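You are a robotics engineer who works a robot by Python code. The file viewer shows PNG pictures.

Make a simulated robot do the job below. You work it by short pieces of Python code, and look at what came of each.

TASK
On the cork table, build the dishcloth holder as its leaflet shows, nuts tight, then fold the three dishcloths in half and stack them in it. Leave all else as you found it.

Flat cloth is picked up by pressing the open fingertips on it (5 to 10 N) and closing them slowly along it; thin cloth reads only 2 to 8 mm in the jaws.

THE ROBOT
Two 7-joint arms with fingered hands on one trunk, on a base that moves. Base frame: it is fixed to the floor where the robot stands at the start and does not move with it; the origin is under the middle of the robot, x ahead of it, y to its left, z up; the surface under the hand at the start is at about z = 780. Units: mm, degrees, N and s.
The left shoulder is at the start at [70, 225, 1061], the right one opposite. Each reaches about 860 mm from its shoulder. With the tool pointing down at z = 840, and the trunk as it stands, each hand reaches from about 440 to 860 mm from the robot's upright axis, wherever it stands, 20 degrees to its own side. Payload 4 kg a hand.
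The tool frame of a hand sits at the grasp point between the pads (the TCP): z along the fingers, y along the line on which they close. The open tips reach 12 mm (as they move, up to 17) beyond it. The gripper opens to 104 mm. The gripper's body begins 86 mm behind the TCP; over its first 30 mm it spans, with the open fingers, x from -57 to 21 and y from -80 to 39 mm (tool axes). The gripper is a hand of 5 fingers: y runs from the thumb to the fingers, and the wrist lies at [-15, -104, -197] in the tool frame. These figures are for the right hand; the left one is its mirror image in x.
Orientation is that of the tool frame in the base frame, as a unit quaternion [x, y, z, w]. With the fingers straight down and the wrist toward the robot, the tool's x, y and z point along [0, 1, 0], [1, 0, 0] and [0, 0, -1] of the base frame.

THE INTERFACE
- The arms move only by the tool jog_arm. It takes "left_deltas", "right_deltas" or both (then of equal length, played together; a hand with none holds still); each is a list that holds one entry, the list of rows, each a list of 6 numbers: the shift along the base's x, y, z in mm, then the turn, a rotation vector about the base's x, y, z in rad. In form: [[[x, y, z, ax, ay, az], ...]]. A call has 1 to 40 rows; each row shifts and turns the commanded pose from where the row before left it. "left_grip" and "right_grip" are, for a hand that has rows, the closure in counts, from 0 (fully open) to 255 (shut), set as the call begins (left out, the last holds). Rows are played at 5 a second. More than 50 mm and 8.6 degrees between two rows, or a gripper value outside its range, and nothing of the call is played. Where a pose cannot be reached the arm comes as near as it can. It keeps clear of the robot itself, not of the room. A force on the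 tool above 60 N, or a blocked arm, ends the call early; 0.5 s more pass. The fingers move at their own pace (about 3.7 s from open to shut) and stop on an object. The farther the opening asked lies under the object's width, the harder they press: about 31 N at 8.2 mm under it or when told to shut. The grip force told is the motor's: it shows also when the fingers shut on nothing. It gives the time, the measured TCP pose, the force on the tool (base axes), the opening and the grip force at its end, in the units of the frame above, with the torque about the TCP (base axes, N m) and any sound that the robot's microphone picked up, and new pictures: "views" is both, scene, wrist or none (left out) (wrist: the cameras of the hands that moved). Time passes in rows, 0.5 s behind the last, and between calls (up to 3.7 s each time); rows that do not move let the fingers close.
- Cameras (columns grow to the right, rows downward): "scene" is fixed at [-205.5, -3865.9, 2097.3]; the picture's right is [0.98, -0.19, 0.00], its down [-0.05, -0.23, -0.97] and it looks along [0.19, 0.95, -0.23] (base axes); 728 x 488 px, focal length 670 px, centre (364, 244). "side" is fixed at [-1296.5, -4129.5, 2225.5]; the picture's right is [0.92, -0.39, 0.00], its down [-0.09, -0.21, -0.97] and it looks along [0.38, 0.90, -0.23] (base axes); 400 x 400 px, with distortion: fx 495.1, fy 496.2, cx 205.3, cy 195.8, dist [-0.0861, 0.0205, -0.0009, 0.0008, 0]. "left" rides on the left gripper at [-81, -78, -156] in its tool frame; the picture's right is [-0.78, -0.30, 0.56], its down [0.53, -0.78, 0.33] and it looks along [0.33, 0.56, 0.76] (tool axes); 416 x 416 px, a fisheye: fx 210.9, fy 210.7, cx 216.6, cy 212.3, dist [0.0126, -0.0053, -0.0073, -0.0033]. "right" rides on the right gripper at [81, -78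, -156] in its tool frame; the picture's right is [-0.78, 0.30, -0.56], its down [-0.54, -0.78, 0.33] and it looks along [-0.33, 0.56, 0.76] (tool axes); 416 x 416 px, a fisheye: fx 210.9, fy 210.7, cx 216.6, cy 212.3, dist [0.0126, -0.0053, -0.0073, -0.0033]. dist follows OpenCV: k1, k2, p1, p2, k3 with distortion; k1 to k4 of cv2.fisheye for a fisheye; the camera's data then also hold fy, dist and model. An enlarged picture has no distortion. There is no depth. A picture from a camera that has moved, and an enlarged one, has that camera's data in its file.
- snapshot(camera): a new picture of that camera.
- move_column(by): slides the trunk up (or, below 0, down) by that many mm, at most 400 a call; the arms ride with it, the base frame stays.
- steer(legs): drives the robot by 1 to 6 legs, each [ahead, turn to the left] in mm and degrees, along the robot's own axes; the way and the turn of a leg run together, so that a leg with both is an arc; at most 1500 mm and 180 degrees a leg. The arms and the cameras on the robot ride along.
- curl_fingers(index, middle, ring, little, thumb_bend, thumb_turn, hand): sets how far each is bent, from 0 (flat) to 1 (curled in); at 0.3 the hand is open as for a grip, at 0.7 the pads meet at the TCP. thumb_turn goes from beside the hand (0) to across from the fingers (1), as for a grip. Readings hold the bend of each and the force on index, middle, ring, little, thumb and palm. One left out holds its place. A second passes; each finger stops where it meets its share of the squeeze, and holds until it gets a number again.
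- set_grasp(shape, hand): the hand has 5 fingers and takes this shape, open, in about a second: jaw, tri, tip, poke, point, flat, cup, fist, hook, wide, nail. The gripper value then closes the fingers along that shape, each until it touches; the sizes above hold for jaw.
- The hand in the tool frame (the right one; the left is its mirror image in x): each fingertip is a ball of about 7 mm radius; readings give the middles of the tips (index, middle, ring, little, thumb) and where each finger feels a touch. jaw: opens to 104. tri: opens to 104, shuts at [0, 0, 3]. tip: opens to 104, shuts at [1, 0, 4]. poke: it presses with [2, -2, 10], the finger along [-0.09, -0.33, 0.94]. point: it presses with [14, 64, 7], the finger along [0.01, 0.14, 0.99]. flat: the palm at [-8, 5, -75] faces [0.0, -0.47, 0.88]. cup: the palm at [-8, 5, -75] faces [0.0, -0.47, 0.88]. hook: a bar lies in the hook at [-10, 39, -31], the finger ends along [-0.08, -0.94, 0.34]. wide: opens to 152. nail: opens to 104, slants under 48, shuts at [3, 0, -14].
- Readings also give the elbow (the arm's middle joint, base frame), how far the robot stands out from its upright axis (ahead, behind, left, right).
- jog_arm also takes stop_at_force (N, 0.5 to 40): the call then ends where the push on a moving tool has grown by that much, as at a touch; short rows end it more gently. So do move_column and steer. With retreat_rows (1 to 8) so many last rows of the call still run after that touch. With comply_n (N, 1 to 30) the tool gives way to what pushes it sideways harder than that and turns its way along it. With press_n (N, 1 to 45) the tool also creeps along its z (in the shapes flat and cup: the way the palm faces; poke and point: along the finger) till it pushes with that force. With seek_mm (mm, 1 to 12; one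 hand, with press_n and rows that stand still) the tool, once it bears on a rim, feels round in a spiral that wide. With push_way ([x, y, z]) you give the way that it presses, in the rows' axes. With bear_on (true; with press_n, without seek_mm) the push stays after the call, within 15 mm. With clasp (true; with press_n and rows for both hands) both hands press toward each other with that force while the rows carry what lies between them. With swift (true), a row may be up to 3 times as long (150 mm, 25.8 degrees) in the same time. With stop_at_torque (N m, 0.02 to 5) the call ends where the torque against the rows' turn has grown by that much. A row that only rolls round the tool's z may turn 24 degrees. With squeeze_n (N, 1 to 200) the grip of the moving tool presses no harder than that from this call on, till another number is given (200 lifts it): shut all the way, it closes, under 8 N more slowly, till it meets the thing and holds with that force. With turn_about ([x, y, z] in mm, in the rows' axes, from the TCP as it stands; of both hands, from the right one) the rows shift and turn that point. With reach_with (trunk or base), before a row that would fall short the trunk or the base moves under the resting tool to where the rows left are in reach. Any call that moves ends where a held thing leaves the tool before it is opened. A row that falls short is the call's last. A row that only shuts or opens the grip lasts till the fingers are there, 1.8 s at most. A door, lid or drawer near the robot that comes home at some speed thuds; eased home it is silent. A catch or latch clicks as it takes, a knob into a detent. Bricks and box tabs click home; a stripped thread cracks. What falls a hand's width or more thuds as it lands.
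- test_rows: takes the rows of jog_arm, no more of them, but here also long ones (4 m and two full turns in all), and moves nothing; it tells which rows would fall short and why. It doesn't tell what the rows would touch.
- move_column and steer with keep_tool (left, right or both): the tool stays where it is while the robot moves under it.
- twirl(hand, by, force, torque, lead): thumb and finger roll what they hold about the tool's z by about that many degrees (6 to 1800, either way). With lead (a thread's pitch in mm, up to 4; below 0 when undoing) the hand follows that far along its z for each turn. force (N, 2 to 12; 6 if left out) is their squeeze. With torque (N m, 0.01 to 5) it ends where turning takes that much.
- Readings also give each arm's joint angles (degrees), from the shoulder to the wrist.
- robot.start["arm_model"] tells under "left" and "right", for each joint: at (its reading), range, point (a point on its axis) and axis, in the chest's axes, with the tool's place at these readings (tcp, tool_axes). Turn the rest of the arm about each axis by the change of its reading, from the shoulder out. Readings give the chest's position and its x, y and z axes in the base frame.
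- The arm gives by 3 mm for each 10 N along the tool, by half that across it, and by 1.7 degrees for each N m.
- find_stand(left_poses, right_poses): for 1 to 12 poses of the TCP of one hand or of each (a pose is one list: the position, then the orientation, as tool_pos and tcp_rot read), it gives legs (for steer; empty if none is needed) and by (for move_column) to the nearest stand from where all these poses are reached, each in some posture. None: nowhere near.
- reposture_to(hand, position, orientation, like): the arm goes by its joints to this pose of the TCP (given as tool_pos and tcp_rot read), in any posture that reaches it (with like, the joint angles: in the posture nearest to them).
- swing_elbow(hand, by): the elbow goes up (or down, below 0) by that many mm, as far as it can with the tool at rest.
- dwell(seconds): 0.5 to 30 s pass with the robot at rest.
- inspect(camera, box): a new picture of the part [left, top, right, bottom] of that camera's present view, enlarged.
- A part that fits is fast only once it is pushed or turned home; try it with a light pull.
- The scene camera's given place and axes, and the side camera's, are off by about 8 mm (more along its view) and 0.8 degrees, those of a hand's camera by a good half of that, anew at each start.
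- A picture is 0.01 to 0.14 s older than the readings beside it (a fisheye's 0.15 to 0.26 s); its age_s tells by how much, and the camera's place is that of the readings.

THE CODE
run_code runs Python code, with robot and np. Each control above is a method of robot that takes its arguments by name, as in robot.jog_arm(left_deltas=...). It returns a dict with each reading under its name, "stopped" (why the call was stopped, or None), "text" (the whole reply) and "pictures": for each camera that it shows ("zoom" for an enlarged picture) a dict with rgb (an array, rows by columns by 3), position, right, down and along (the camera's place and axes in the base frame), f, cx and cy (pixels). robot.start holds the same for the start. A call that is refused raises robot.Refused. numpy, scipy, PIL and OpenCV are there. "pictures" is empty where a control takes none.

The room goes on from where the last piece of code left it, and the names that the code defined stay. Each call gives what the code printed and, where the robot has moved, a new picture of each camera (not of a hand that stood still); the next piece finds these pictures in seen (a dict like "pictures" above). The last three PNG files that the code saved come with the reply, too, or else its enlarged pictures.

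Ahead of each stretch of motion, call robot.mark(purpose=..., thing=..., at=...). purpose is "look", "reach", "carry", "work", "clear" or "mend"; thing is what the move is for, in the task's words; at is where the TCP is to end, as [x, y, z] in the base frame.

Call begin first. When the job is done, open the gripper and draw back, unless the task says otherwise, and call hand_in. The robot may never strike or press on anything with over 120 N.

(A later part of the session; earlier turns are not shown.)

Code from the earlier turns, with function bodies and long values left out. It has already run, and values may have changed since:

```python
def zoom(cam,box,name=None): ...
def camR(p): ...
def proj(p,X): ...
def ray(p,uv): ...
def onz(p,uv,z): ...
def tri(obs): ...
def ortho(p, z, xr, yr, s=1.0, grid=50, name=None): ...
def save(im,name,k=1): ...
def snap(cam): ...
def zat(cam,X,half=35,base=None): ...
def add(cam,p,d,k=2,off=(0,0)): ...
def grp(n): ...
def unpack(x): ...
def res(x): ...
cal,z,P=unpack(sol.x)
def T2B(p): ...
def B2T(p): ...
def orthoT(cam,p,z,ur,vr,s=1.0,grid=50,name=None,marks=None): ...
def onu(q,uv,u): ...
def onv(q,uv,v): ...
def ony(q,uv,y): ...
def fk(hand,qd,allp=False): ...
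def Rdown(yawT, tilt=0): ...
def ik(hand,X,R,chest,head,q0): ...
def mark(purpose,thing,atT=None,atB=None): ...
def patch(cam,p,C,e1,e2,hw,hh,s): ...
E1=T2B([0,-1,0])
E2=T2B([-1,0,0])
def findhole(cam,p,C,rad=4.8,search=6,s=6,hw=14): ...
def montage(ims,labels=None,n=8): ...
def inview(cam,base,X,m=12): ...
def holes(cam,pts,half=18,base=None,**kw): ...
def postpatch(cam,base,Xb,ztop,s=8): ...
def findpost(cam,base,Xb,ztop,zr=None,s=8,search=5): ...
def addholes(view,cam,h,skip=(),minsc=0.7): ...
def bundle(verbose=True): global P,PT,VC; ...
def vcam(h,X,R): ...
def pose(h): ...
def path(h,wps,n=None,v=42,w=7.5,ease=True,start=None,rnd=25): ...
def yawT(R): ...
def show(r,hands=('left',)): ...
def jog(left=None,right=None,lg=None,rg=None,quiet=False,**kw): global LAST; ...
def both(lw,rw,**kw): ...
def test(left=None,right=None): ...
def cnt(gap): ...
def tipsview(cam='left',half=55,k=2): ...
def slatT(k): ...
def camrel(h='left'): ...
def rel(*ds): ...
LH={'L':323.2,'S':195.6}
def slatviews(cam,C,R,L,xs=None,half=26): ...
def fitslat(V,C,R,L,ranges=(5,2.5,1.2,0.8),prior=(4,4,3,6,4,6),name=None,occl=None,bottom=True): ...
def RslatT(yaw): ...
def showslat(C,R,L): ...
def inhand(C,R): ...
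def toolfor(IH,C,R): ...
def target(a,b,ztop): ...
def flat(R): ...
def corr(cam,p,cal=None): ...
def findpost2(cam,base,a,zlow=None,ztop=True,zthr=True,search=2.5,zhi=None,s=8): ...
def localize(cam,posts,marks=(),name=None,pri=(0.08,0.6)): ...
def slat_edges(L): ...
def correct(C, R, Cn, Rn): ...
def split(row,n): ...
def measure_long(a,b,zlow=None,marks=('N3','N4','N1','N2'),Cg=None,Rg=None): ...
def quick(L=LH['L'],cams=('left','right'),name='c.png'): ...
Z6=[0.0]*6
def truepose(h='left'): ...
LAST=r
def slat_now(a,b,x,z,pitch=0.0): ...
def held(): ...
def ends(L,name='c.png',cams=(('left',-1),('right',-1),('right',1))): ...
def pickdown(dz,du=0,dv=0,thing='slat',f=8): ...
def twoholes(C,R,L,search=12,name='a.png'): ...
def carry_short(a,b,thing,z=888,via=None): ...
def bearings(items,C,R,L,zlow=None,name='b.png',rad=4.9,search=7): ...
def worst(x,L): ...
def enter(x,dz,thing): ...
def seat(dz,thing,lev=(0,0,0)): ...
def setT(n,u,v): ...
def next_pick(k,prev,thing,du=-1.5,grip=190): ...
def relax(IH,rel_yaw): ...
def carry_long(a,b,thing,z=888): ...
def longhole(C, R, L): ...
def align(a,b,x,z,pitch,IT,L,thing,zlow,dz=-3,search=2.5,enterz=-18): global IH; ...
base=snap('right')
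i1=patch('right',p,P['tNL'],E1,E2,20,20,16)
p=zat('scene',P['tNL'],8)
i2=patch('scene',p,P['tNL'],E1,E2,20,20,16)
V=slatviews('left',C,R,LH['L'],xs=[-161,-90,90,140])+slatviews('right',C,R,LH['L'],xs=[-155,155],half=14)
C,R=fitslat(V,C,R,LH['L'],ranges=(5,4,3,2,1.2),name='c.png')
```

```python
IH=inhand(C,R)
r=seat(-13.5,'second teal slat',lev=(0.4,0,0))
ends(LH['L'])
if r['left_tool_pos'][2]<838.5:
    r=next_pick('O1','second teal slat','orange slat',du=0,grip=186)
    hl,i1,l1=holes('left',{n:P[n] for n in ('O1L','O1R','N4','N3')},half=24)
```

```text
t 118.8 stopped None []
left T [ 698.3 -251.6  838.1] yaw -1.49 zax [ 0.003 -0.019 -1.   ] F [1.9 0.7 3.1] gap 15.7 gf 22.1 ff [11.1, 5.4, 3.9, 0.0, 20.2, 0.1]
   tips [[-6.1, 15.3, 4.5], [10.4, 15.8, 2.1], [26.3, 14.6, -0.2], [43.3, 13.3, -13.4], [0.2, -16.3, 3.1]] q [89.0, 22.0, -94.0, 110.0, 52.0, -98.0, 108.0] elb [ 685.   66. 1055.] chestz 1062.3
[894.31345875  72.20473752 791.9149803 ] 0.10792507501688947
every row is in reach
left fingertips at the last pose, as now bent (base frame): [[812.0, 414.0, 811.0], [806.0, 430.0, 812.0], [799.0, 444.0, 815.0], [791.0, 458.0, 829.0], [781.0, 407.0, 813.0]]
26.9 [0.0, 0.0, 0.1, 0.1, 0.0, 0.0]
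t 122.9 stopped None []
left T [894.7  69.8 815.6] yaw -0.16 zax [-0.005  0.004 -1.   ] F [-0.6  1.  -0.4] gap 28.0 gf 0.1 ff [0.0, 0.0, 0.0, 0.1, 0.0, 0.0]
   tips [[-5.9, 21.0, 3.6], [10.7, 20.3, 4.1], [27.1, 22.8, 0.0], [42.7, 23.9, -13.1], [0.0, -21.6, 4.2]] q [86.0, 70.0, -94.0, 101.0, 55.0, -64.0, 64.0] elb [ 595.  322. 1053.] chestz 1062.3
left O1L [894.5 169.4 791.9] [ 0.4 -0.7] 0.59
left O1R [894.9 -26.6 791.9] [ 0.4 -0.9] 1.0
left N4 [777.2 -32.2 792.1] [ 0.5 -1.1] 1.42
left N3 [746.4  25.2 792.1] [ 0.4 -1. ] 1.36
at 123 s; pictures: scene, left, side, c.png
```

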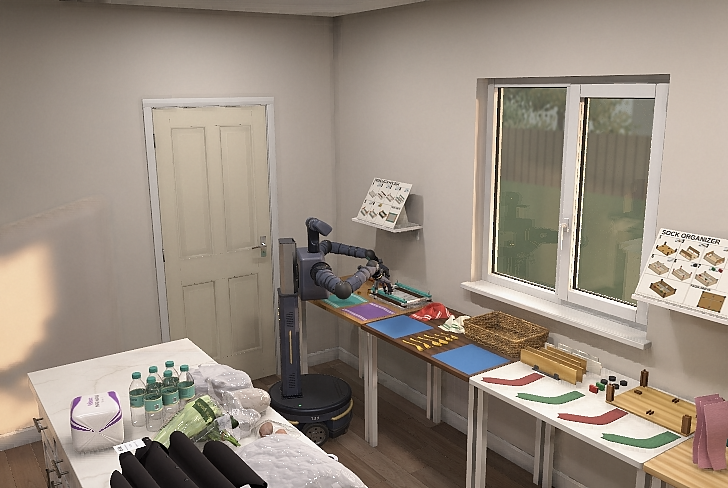

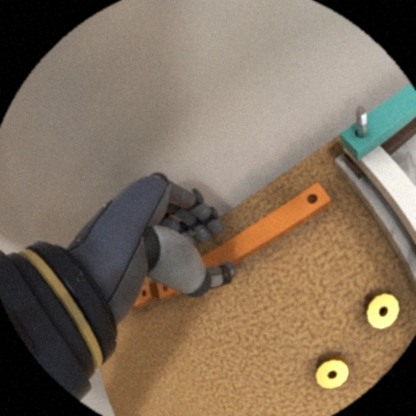

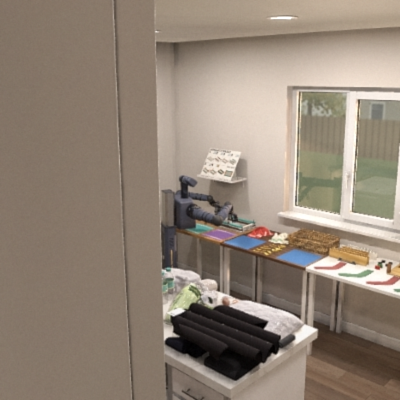

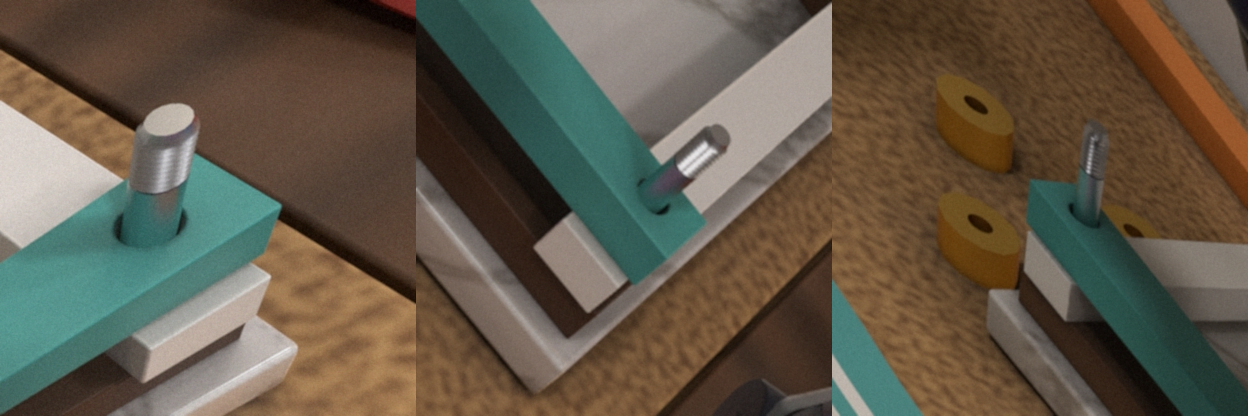

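```python
def carry_short(a,b,thing,z=890):
    X,R0=pose('left'); Xt,Rt=toolfor(IH,*target(a,b,z)); XT=B2T(X); TT=B2T(Xt)
    f=min(0.45,max(0.2,(XT[1]-60)/(XT[1]-TT[1])))
    mid=np.array([815,XT[1]+f*(TT[1]-XT[1]),912]); y0,y1=yawT(R0),yawT(Rt)
    rows=path('left',[(X+T2B([-8,0,85]),None),(T2B(mid),Rdown(y0+(y1-y0)*0.3)),(Xt+T2B([0,25,20]),Rt),(Xt,Rt)],v=38)
    t=test(rows)
    if t['text'].startswith('every row'):
        mark('carry',thing,atB=Xt); return jog(rows)
r=pickdown(-23,0,-1,'orange slat')
if r['stopped'] is None and max(r['left_finger forces'])<3:
    r=jog([Z6],lg=255,squeeze_n=22); print(r.get('left_touch'))
    X,Rt=pose('left'); C=X+Rt@[3,0.5,0.3]; C[2]=791.9; R=RslatT(yawT(Rt)+4)
    C,R=twoholes(C,R,LH['S']); showslat(C,R,LH['S']); IH=inhand(C,R); print(IH[0],yawT(Rt))
    IH=relax(IH,3.8)
    r=carry_short('FR','NR','orange slat')
    if r:
        C,R=held(); showslat(C,R,LH['S'])
        ITR2=[('left','FR',1,848),('left','NR',-1,850),('right','NR',-1,858),('right','FR',1,None)]
        x=bearings(ITR2,C,R,LH['S'],zlow=828,search=3)
```

```text
t 124.5 stopped None []
left T [894.6  68.3 792.3] yaw 0.26 zax [-0.005  0.004 -1.   ] F [0.5 0.3 1.9] gap 28.0 gf 0.0 ff [0.9, 0.0, 0.0, 0.0, 0.0, 0.0]
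   tips [[-5.9, 21.0, 3.6], [10.7, 20.3, 4.1], [27.1, 22.8, 0.0], [42.7, 23.9, -13.1], [0.0, -21.6, 4.2]] q [84.0, 69.0, -95.0, 100.0, 52.0, -62.0, 66.0] elb [ 597.  319. 1046.] chestz 1062.3
[[-9.7, 21.8, 11.6], None, None, None, None]
t 125.8 stopped None []
left T [894.4  68.5 792. ] yaw 0.26 zax [-0.005  0.004 -1.   ] F [-0.7  0.1  1.8] gap 16.5 gf 22.5 ff [12.4, 4.9, 2.3, 0.1, 19.4, 0.0]
   tips [[-6.0, 15.5, 4.0], [11.0, 13.9, 3.0], [26.7, 12.8, 0.3], [43.6, 12.0, -13.1], [-2.4, -15.7, 1.8]] q [84.0, 69.0, -95.0, 100.0, 52.0, -61.0, 66.0] elb [ 597.  319. 1046.] chestz 1062.3
[[-8.3, 10.9, 4.0], [11.0, 9.0, 2.8], [26.2, 8.1, -0.2], None, [-1.0, -12.8, 2.1]]
  hole [883.3 169.2 791.9] 0.82
  hole [902.8 -26.1 791.9] 0.93
  length 196.3
holes +x [883.3 168.8 791.9]  -x [902.8 -25.8 791.9] yaw 5.71 pitch 0.0 roll 0.0
[ 3.04955072 -1.31169899  0.11845015] 0.25615224384578006
every row is in reach
left fingertips at the last pose, as now bent (base frame): [[889.0, -84.0, 886.0], [905.0, -77.0, 887.0], [920.0, -71.0, 890.0], [935.0, -65.0, 903.0], [883.0, -53.0, 888.0]]
t 129.9 stopped None []
left T [ 792.6 -410.3  889.8] yaw -93.89 zax [-0.001  0.002 -1.   ] F [ 0.4  0.5 -0.2] gap 16.0 gf 21.9 ff [10.6, 5.6, 4.2, 0.1, 20.3, 0.1]
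   tips [[-6.5, 14.8, 3.8], [11.6, 13.7, 4.6], [26.7, 12.8, 0.3], [43.1, 10.8, -12.6], [0.0, -16.9, 1.7]] q [89.0, 3.0, -80.0, 44.0, 102.0, -64.0, -34.0] elb [ 659.  -40. 1059.] chestz 1063.3
holes +x [ 893.5 -409.4  889.5]  -x [ 697.9 -409.1  889.8] yaw -90.09 pitch -0.09 roll 0.14
left FR [1.7]
    left FR n [0.44 0.9 ] off 0.12 score 0.95
left NR [-0.25]
    left NR n [ 0.98 -0.2 ] off -1.79 score 0.99
right NR [-0.15]
    right NR n [-0.02  1.  ] off 4.95 score 0.84
    right FR n [-0.02  1.  ] off 2.87 score 0.75
z [('left', 'FR', 891.0), ('left', 'NR', 896.6), ('right', 'NR', 890.5), ('right', 'FR', 891.6)]
slat is off by du,dv,dyaw [-1.12  3.11 -1.03] res [ 0.6  -0.28 -0.06 -1.51]
at 130 s; pictures: scene, left, side, a.png, b.png
```

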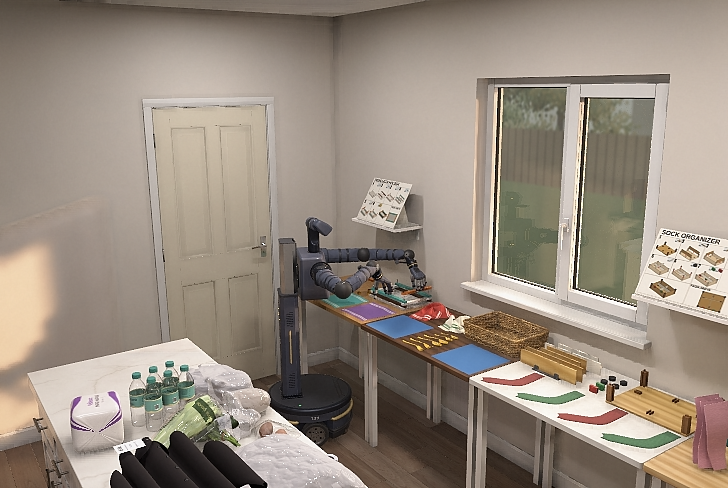

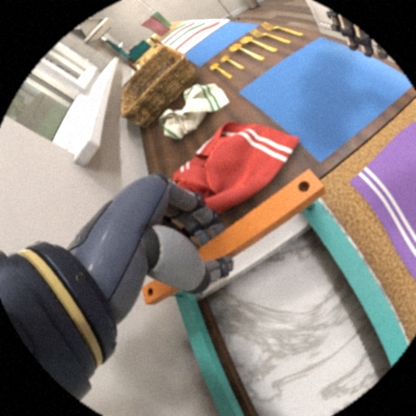

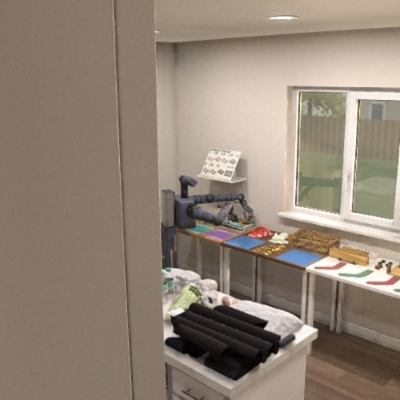

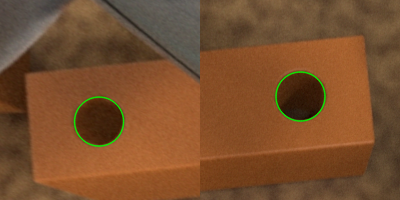

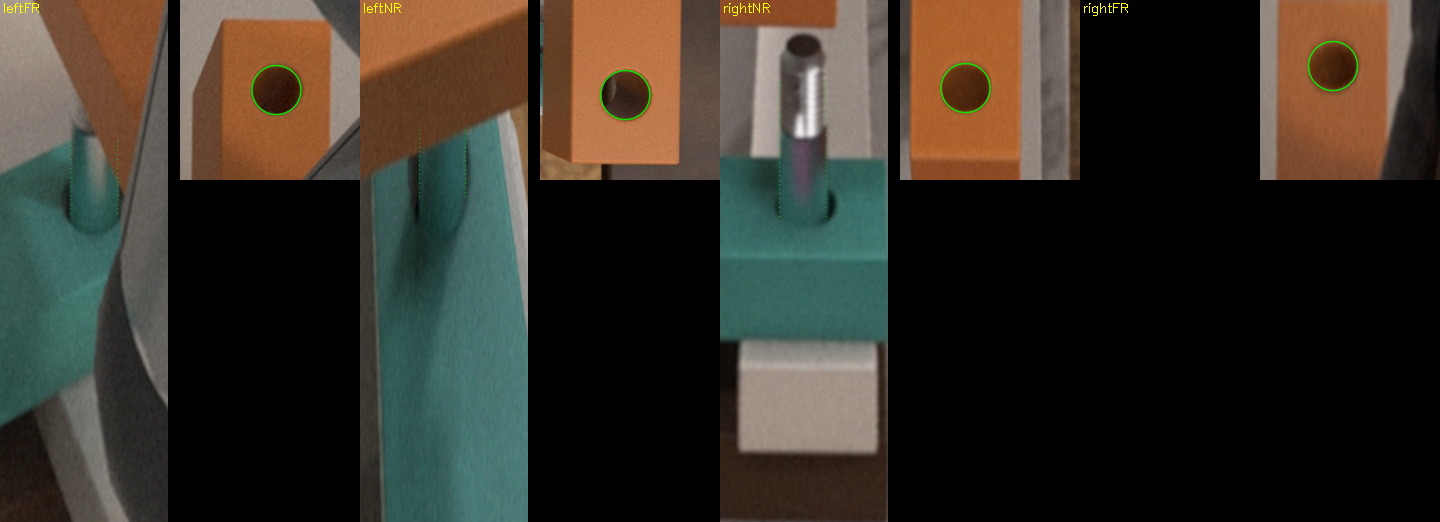

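```python
IH=inhand(*slat_now('FR','NR',x,890.5)); X,_=pose('left')
mark('carry','orange slat',atB=X+T2B([-x[0],-x[1],-6]))
r=jog(split(np.r_[T2B([-x[0],-x[1],-6]),0,0,np.radians(-x[2]+0.1)],2))
C,R=held(); ITR2=[('left','FR',1,845),('left','NR',-1,846),('right','NR',-1,856),('right','FR',1,None)]
x=bearings(ITR2,C,R,LH['S'],zlow=826,search=3); print(worst(x,LH['S']))
```

```text
t 130.6 stopped None []
left T [ 794.2 -413.2  884.4] yaw -92.96 zax [-0.001  0.002 -1.   ] F [0.5 0.6 0.2] gap 16.0 gf 22.1 ff [10.6, 5.5, 4.2, 0.0, 20.2, 0.0]
   tips [[-6.5, 14.8, 3.8], [11.6, 13.7, 4.6], [26.7, 12.8, 0.3], [43.1, 10.8, -12.6], [0.0, -16.9, 1.7]] q [88.0, 2.0, -80.0, 43.0, 102.0, -64.0, -34.0] elb [ 657.  -43. 1057.] chestz 1063.3
left FR [1.3]
    left FR n [0.42 0.91] off -0.55 score 0.94
left NR [-0.45]
    left NR n [ 0.98 -0.21] off 0.52 score 0.93
right NR [-0.2]
    right NR n [-0.02  1.  ] off -0.67 score 0.84
    right FR n [-0.02  1.  ] off -0.75 score 0.77
z [('left', 'FR', 885.4), ('left', 'NR', 888.2), ('right', 'NR', 884.8), ('right', 'FR', 886.5)]
slat is off by du,dv,dyaw [ 0.38 -0.72 -0.03] res [ 0.01 -0.   -0.   -0.02]
0.8604058931848564
at 131 s; pictures: scene, left, side, b.png
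```

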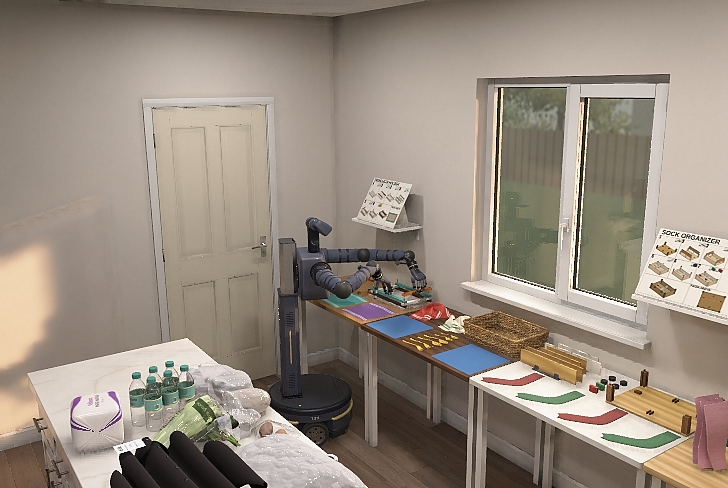

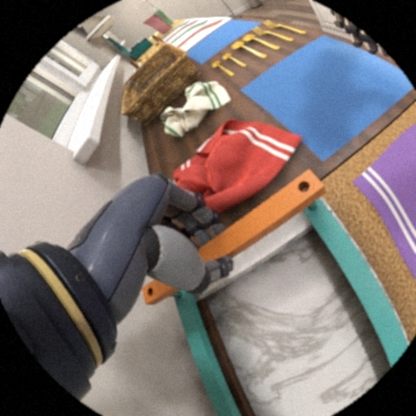

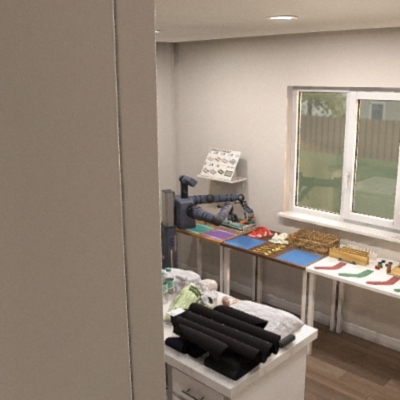

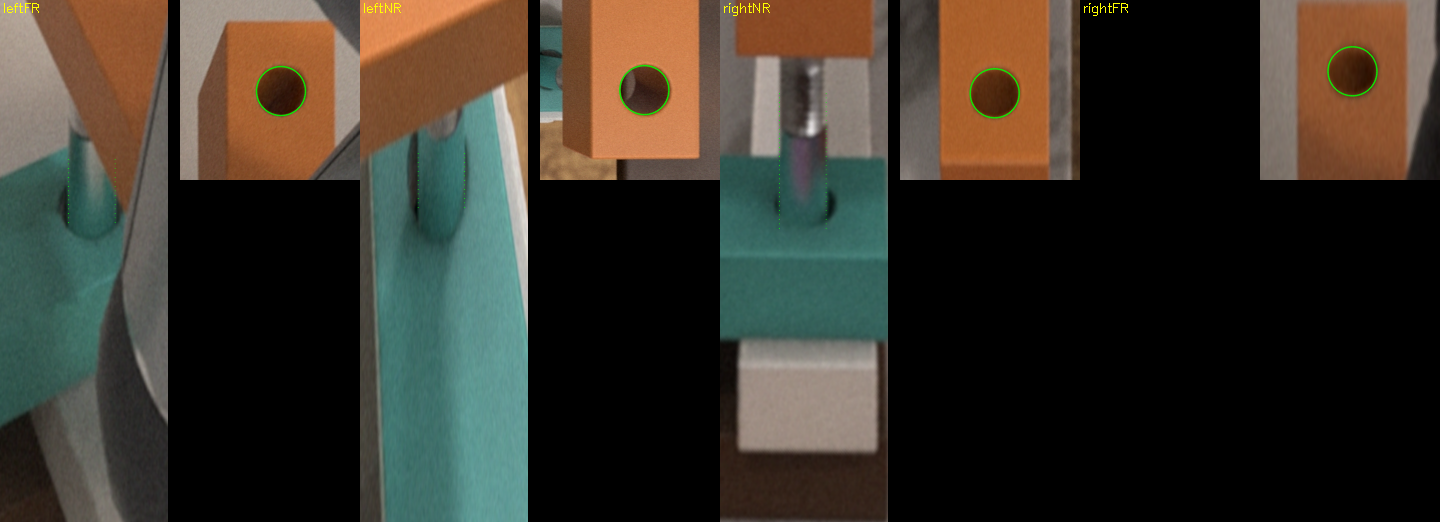

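```python
r=enter(x*0.8,-35.5,'orange slat'); ends(LH['S'],cams=(('left',-1),('left',1),('right',-1),('right',1)))
```

```text
t 133.2 stopped stopped in row 10 (left hand): the force on the tool changed by as much as was asked; the commanded pose now lies on the row's line, as far along as the tool got []
left T [ 793.9 -412.8  858.3] yaw -92.96 zax [-0.001  0.002 -1.   ] F [ 0.5 -0.2 -0.4] gap 15.7 gf 21.9 ff [10.2, 5.1, 4.3, 0.0, 19.8, 0.0]
   tips [[-5.3, 15.4, 4.1], [11.6, 13.7, 4.6], [26.7, 12.8, 0.3], [43.1, 10.8, -12.6], [0.0, -16.9, 1.7]] q [86.0, 2.0, -80.0, 43.0, 100.0, -62.0, -34.0] elb [ 657.  -42. 1042.] chestz 1063.1
at 133 s; pictures: scene, left, side, c.png
```

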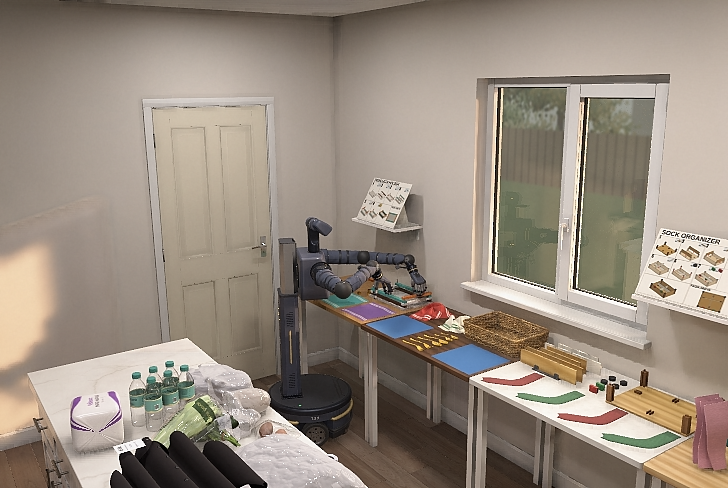

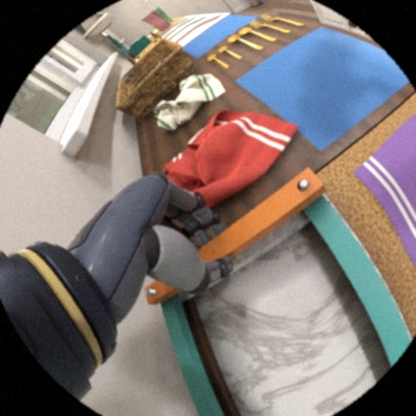

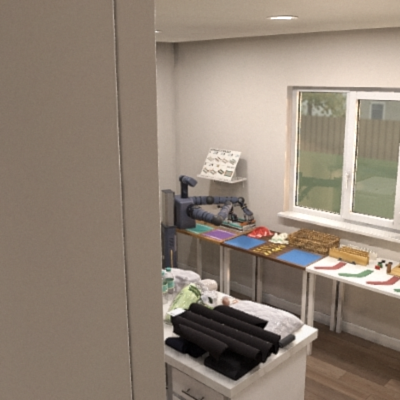

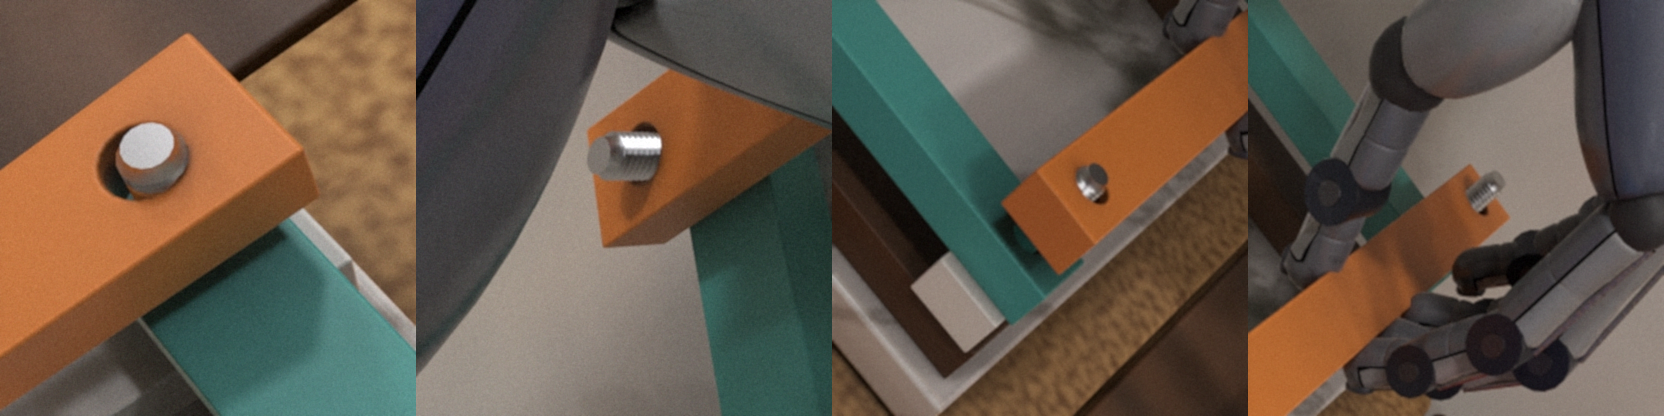

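```python
mark('carry','orange slat',(793.1,-412.8,849))
r=jog(rel((-0.8,0,0.8,0,-0.5,0),(0,0,-0.5,0,-0.7,0),(0,0,-2,0,-0.5,0),(0,0,-3),(0,0,-2.5),(0,0,-2)),stop_at_force=7)
ends(LH['S'],cams=(('left',-1),('left',1),('right',-1),('right',1)))
```

```text
t 134.7 stopped None []
left T [ 793.1 -412.6  851.9] yaw -92.83 zax [ 0.031  0.001 -1.   ] F [ 0.2 -0.2  3.5] gap 14.8 gf 21.7 ff [10.2, 5.4, 3.9, 0.0, 20.1, 0.0]
   tips [[-5.2, 15.3, 4.1], [11.6, 13.7, 4.6], [28.2, 14.4, -0.1], [43.1, 10.8, -12.6], [1.3, -17.4, 2.4]] q [85.0, 3.0, -81.0, 46.0, 98.0, -60.0, -33.0] elb [ 659.  -36. 1038.] chestz 1063.3
at 135 s; pictures: scene, left, side, c.png
```

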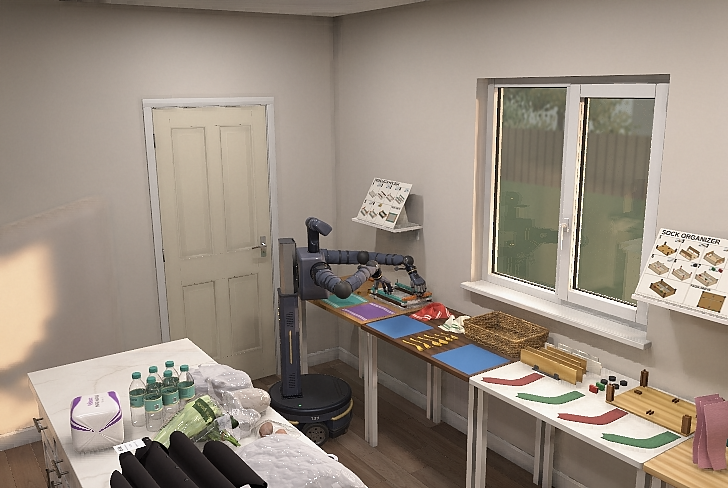

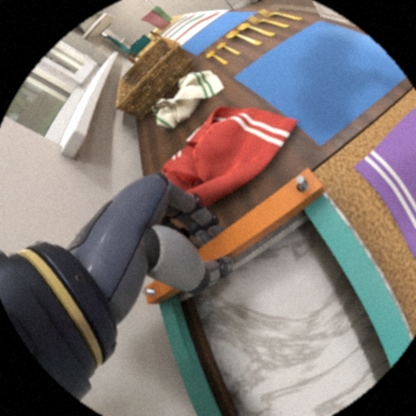

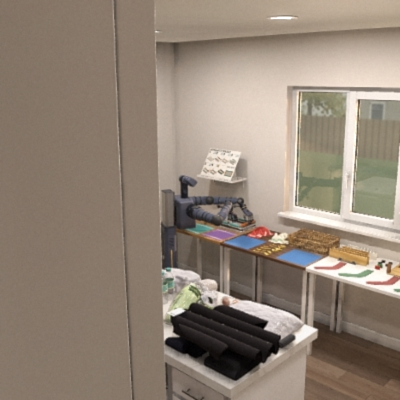

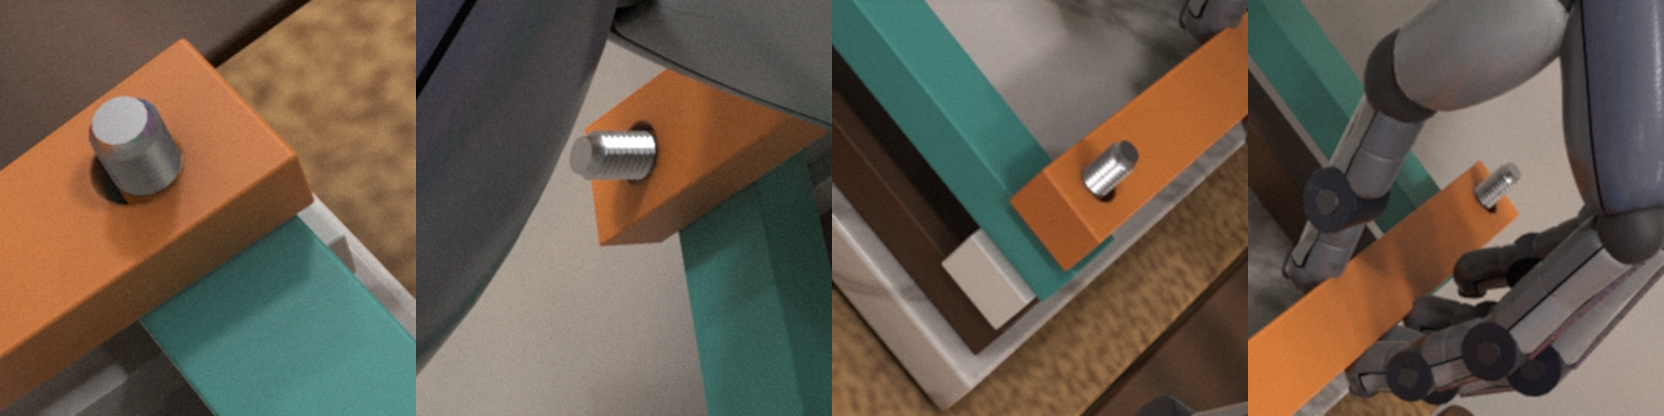

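```python
r=next_pick('O2','orange slat','second orange slat',du=0,grip=186)
hl,i1,l1=holes('left',{n:P[n] for n in ('O2L','O2R')},half=24)
save(montage(i1,l1),'a.png')
```

```text
[900.00068043 311.58532081 791.9149803 ] 0.6373000968190786
every row is in reach
left fingertips at the last pose, as now bent (base frame): [[724.0, 637.0, 812.0], [717.0, 652.0, 812.0], [710.0, 667.0, 816.0], [701.0, 680.0, 829.0], [692.0, 630.0, 814.0]]
28.3 [0.0, 0.0, 0.0, 0.1, 0.0, 0.0]
t 140.5 stopped None []
left T [900.1 308.8 815.5] yaw 0.51 zax [ 0.002 -0.003 -1.   ] F [1.7 1.1 0.4] gap 28.6 gf 0.1 ff [0.1, 0.0, 0.0, 0.1, 0.0, 0.0]
   tips [[-6.0, 20.8, 3.7], [11.0, 21.2, 3.6], [28.1, 20.7, 0.7], [43.3, 23.2, -12.7], [-0.1, -22.2, 2.8]] q [78.0, 91.0, -87.0, 85.0, 77.0, -46.0, 24.0] elb [ 496.  392. 1062.] chestz 1063.3
left O2L [898.7 409.1 791.9] [-0.2 -0.3] 0.73
left O2R [901.3 213.4 791.9] [ 0.2 -0.3] 1.02
at 140 s; pictures: scene, left, side, a.png
```

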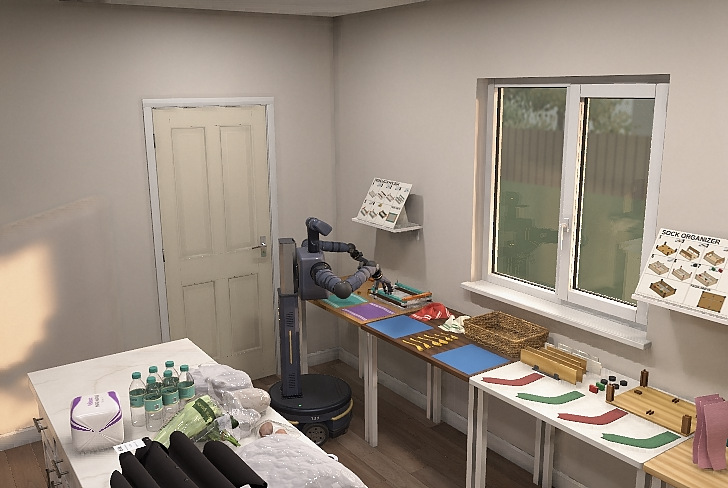

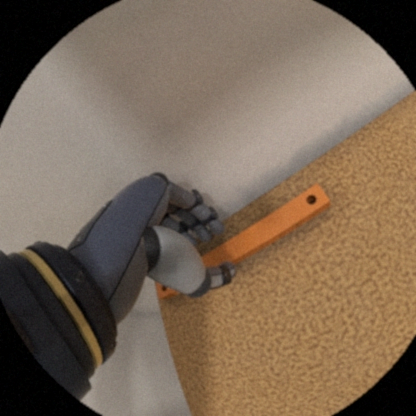

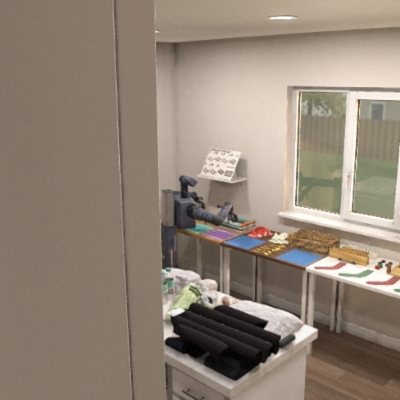

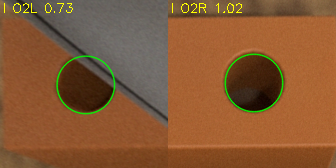

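```python
r=pickdown(-22.8,0,-0.5,'second orange slat')
if r['stopped'] is None and max(r['left_finger forces'])<3:
    r=jog([Z6],lg=255,squeeze_n=22); print(r.get('left_touch'))
    X,Rt=pose('left'); C=X+Rt@[3,0.5,0.3]; C[2]=791.9; R=RslatT(yawT(Rt)+4)
    C,R=twoholes(C,R,LH['S']); showslat(C,R,LH['S']); IH=inhand(C,R); print(IH[0],yawT(Rt))
    IH=relax(IH,3.3)
    r=carry_short('FL','NL','second orange slat',z=887)
```

```text
t 142.0 stopped None []
left T [900.9 308.  792.6] yaw 0.92 zax [ 0.002 -0.003 -1.   ] F [1.1 0.3 0.6] gap 28.6 gf 0.1 ff [0.0, 0.1, 0.1, 0.0, 0.0, 0.1]
   tips [[-6.0, 20.8, 3.7], [11.0, 21.2, 3.6], [28.1, 20.7, 0.7], [43.3, 23.2, -12.7], [-0.1, -22.2, 2.8]] q [76.0, 90.0, -89.0, 84.0, 76.0, -42.0, 26.0] elb [ 501.  390. 1059.] chestz 1063.3
None
t 143.3 stopped None []
left T [901.  308.  792.7] yaw 0.92 zax [ 0.002 -0.003 -1.   ] F [1.  1.2 0.6] gap 14.3 gf 22.3 ff [13.2, 5.2, 2.8, 0.0, 21.1, 0.0]
   tips [[-6.1, 14.7, 4.0], [11.0, 13.7, 4.0], [26.8, 13.3, -0.4], [42.0, 11.4, -13.0], [-2.2, -15.4, 2.4]] q [76.0, 90.0, -89.0, 84.0, 76.0, -42.0, 26.0] elb [ 501.  390. 1059.] chestz 1063.3
[[-6.1, 10.7, 3.7], [10.0, 8.9, 3.6], [27.3, 8.5, -0.5], None, [-0.7, -12.5, 3.0]]
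  hole [888.6 408.3 791.9] 0.81
  hole [909.9 213.3 791.9] 0.93
  length 196.2
holes +x [888.6 408.  791.9]  -x [909.9 213.6 791.9] yaw 6.25 pitch 0.0 roll 0.0
[ 2.77739519 -1.69376907  0.7869946 ] 0.9236404254596555
every row is in reach
left fingertips at the last pose, as now bent (base frame): [[763.0, 213.0, 885.0], [779.0, 220.0, 885.0], [795.0, 227.0, 889.0], [807.0, 233.0, 902.0], [757.0, 244.0, 886.0]]
t 147.8 stopped None []
left T [793.  -87.4 888.2] yaw -92.96 zax [-0.002  0.    -1.   ] F [ 0.3  0.5 -0.3] gap 14.0 gf 21.6 ff [11.7, 6.0, 4.0, 0.0, 21.8, 0.1]
   tips [[-6.1, 14.7, 4.0], [10.3, 13.3, 3.4], [27.5, 12.9, 0.4], [42.0, 11.4, -13.0], [-1.7, -16.9, 3.3]] q [82.0, 58.0, -76.0, 94.0, 108.0, -68.0, -37.0] elb [ 636.  268. 1044.] chestz 1063.9
at 148 s; pictures: scene, left, side, a.png
```

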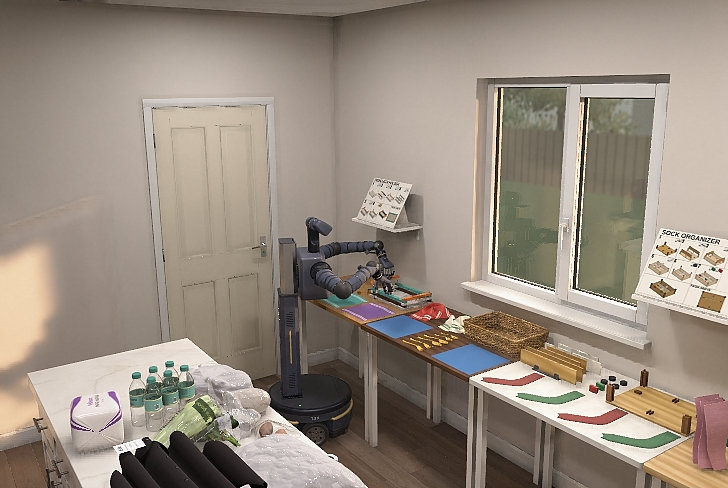

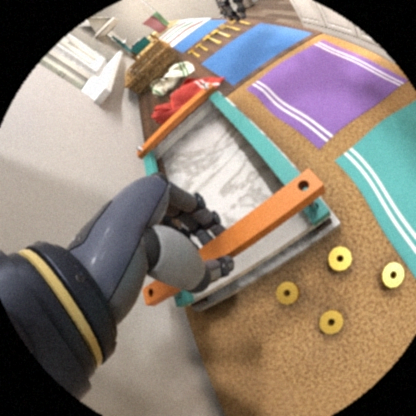

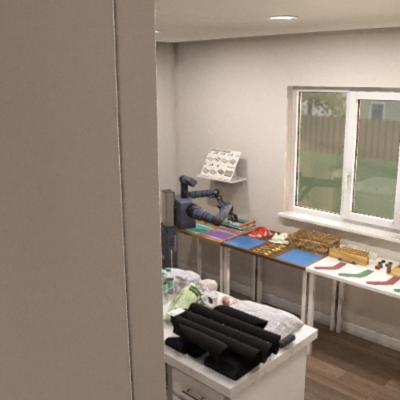

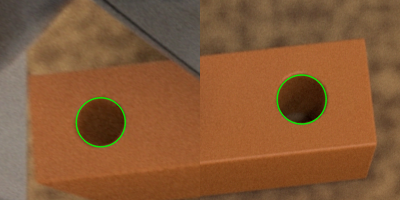

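```python
C,R=held(); showslat(C,R,LH['S'])
ITL2=[('left','FL',1,846),('left','NL',-1,847),('right','NL',-1,856)]
x=bearings(ITL2,C,R,LH['S'],zlow=828,search=2.2); print(worst(x,LH['S']))
```

```text
holes +x [893.6 -85.3 887.2]  -x [698.1 -86.4 887.6] yaw -89.66 pitch -0.11 roll 0.03
left FL [0.2]
    left FL n [0.43 0.9 ] off 0.8 score 0.9
left NL [0.05]
    left NL n [ 0.98 -0.2 ] off -0.45 score 0.85
right NL [0.2]
    right NL n [-0.72  0.69] off -0.45 score 0.76
z [('left', 'FL', 888.5), ('left', 'NL', 889.1), ('right', 'NL', 886.0)]
slat is off by du,dv,dyaw [-0.76 -0.09  0.78] res [ 0. -0.  0.]
1.615681294135961
at 148 s; pictures: b.png
```

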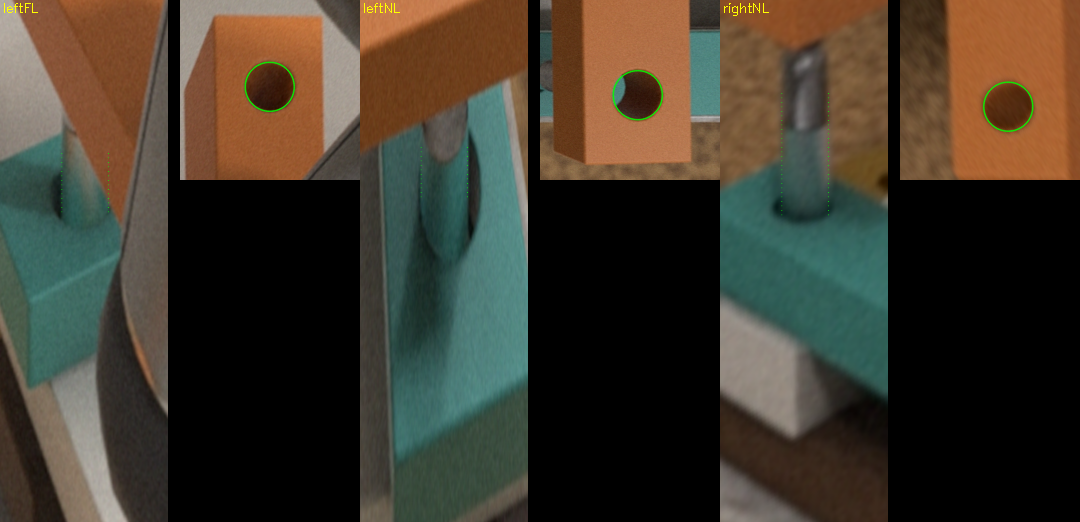

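```python
ITL2=[('left','FL',1,843),('left','NL',-1,845),('right','NL',-1,854)]
x=align('FL','NL',x*np.array([1,1,0.8]),887,0.3,ITL2,LH['S'],'second orange slat',826,dz=-4,search=2,enterz=-32.5)
```

```text
t 148.5 stopped None []
left T [793.3 -87.3 884.6] yaw -93.89 zax [-0.002 -0.001 -1.   ] F [ 0.6  0.2 -0.4] gap 14.0 gf 21.7 ff [11.7, 6.1, 3.9, 0.0, 21.8, 0.1]
   tips [[-6.1, 14.7, 4.0], [10.3, 13.3, 3.4], [27.5, 12.9, 0.4], [42.0, 11.4, -13.0], [-1.7, -16.9, 3.3]] q [82.0, 58.0, -76.0, 94.0, 109.0, -68.0, -39.0] elb [ 637.  267. 1042.] chestz 1063.9
left FL [0.4]
    left FL n [0.44 0.9 ] off -0.12 score 0.91
left NL [-0.45]
    left NL n [ 0.98 -0.21] off -0.66 score 0.87
right NL [0.25]
    right NL n [-0.72  0.69] off 0.35 score 0.76
z [('left', 'FL', 885.5), ('left', 'NL', 884.8), ('right', 'NL', 883.6)]
slat is off by du,dv,dyaw [-0.73 -0.02  0.14] res [ 0.  0. -0.]
worst 0.7672615397593103
t 150.8 stopped stopped in row 9 (left hand): the force on the tool changed by as much as was asked; the commanded pose now lies on the row's line, as far along as the tool got []
left T [794.5 -86.9 867.9] yaw -94.11 zax [ 0.001 -0.004 -1.   ] F [0.4 0.8 1.8] gap 12.6 gf 22.9 ff [12.9, 4.6, 2.8, 0.0, 20.2, 0.0]
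   tips [[-7.5, 14.6, 4.3], [11.1, 13.4, 5.1], [27.5, 12.0, -1.4], [42.0, 11.4, -13.0], [0.4, -16.8, 3.1]] q [81.0, 58.0, -78.0, 94.0, 109.0, -65.0, -40.0] elb [ 635.  268. 1039.] chestz 1063.4
at 151 s; pictures: scene, left, side, b.png, c.png
```

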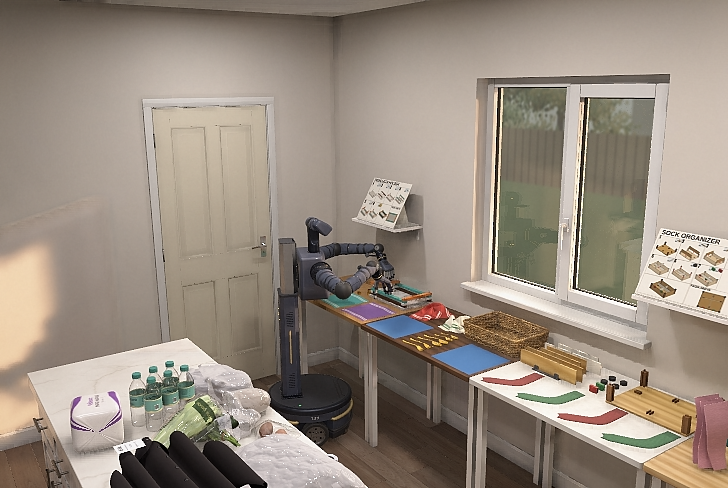

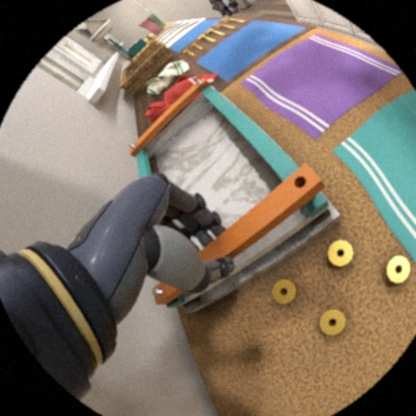

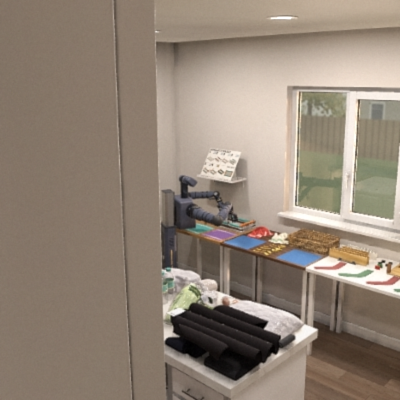

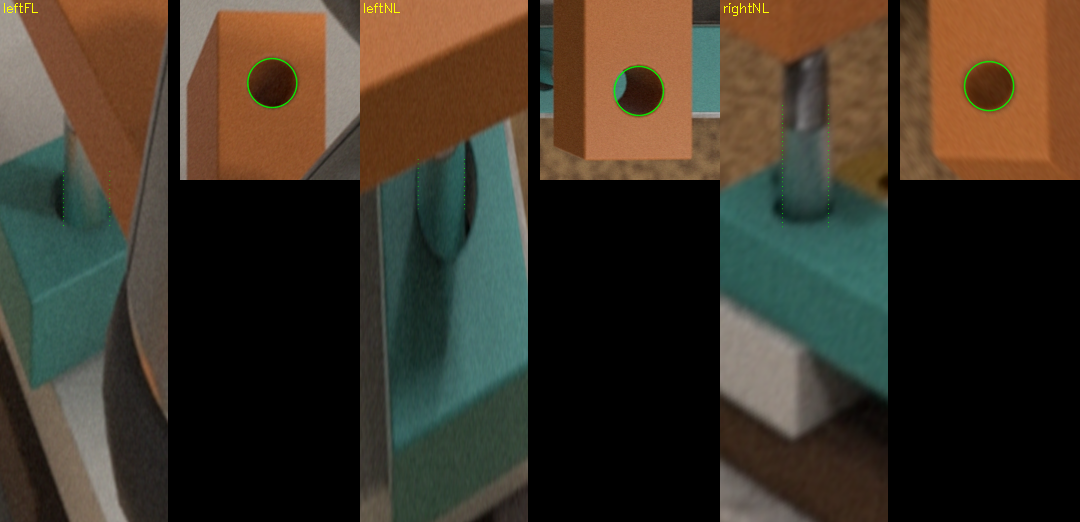

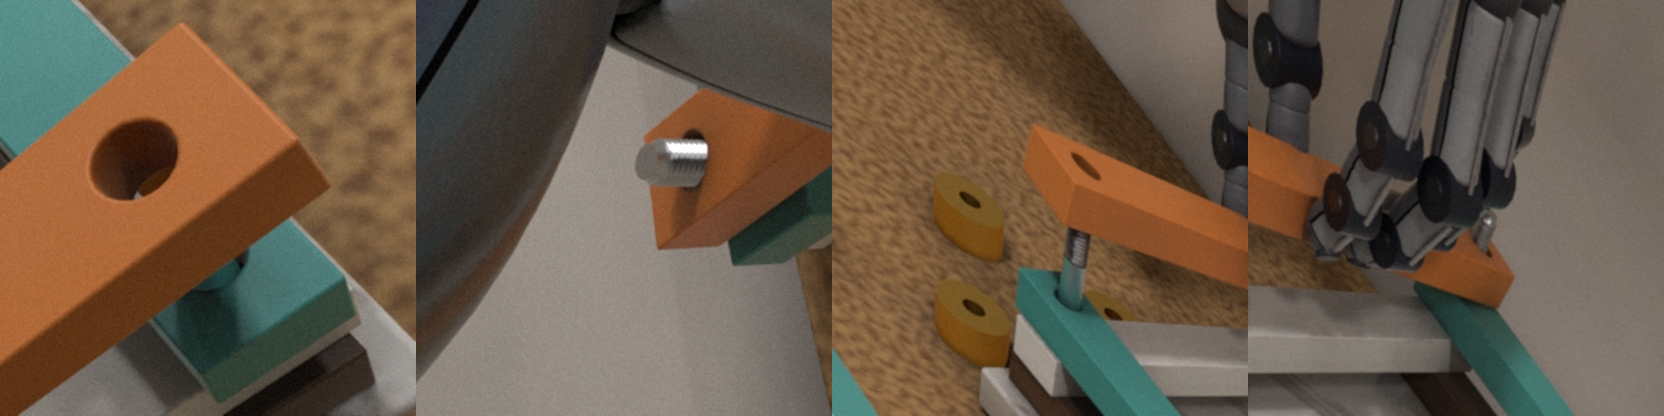

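```python
C,R=slat_now('FL','NL',[0,0,0],865,-7.5)
V=slatviews('left',C,R,LH['S'],xs=[-98,-45,80])+slatviews('right',C,R,LH['S'],xs=[-85],half=14)
C,R=fitslat(V,C,R,LH['S'],ranges=(5,4,3,2,1.2),name='c.png'); showslat(C,R,LH['S'])
x=bearings([('left','NL',-1,843),('right','NL',-1,856)],C,R,LH['S'],zlow=826,search=2)
```

```text
fit n 257 med 0.65 x [ 0.98  0.55  1.8   2.9  -0.21 -1.2 ]
holes +x [894.  -87.1 854.2]  -x [700.1 -83.2 879.1] yaw -91.17 pitch -7.32 roll 2.72
left NL [1.95]
    left NL n [ 0.97 -0.24] off 3.55 score 0.99
right NL [0.2]
    right NL n [-0.72  0.7 ] off 0.67 score 0.53
z [('left', 'NL', 886.8), ('right', 'NL', 877.1)]
slat is off by du,dv,dyaw [ 5.18  1.58 -2.86] res [-0.  0.]
at 151 s; pictures: c.png, b.png
```

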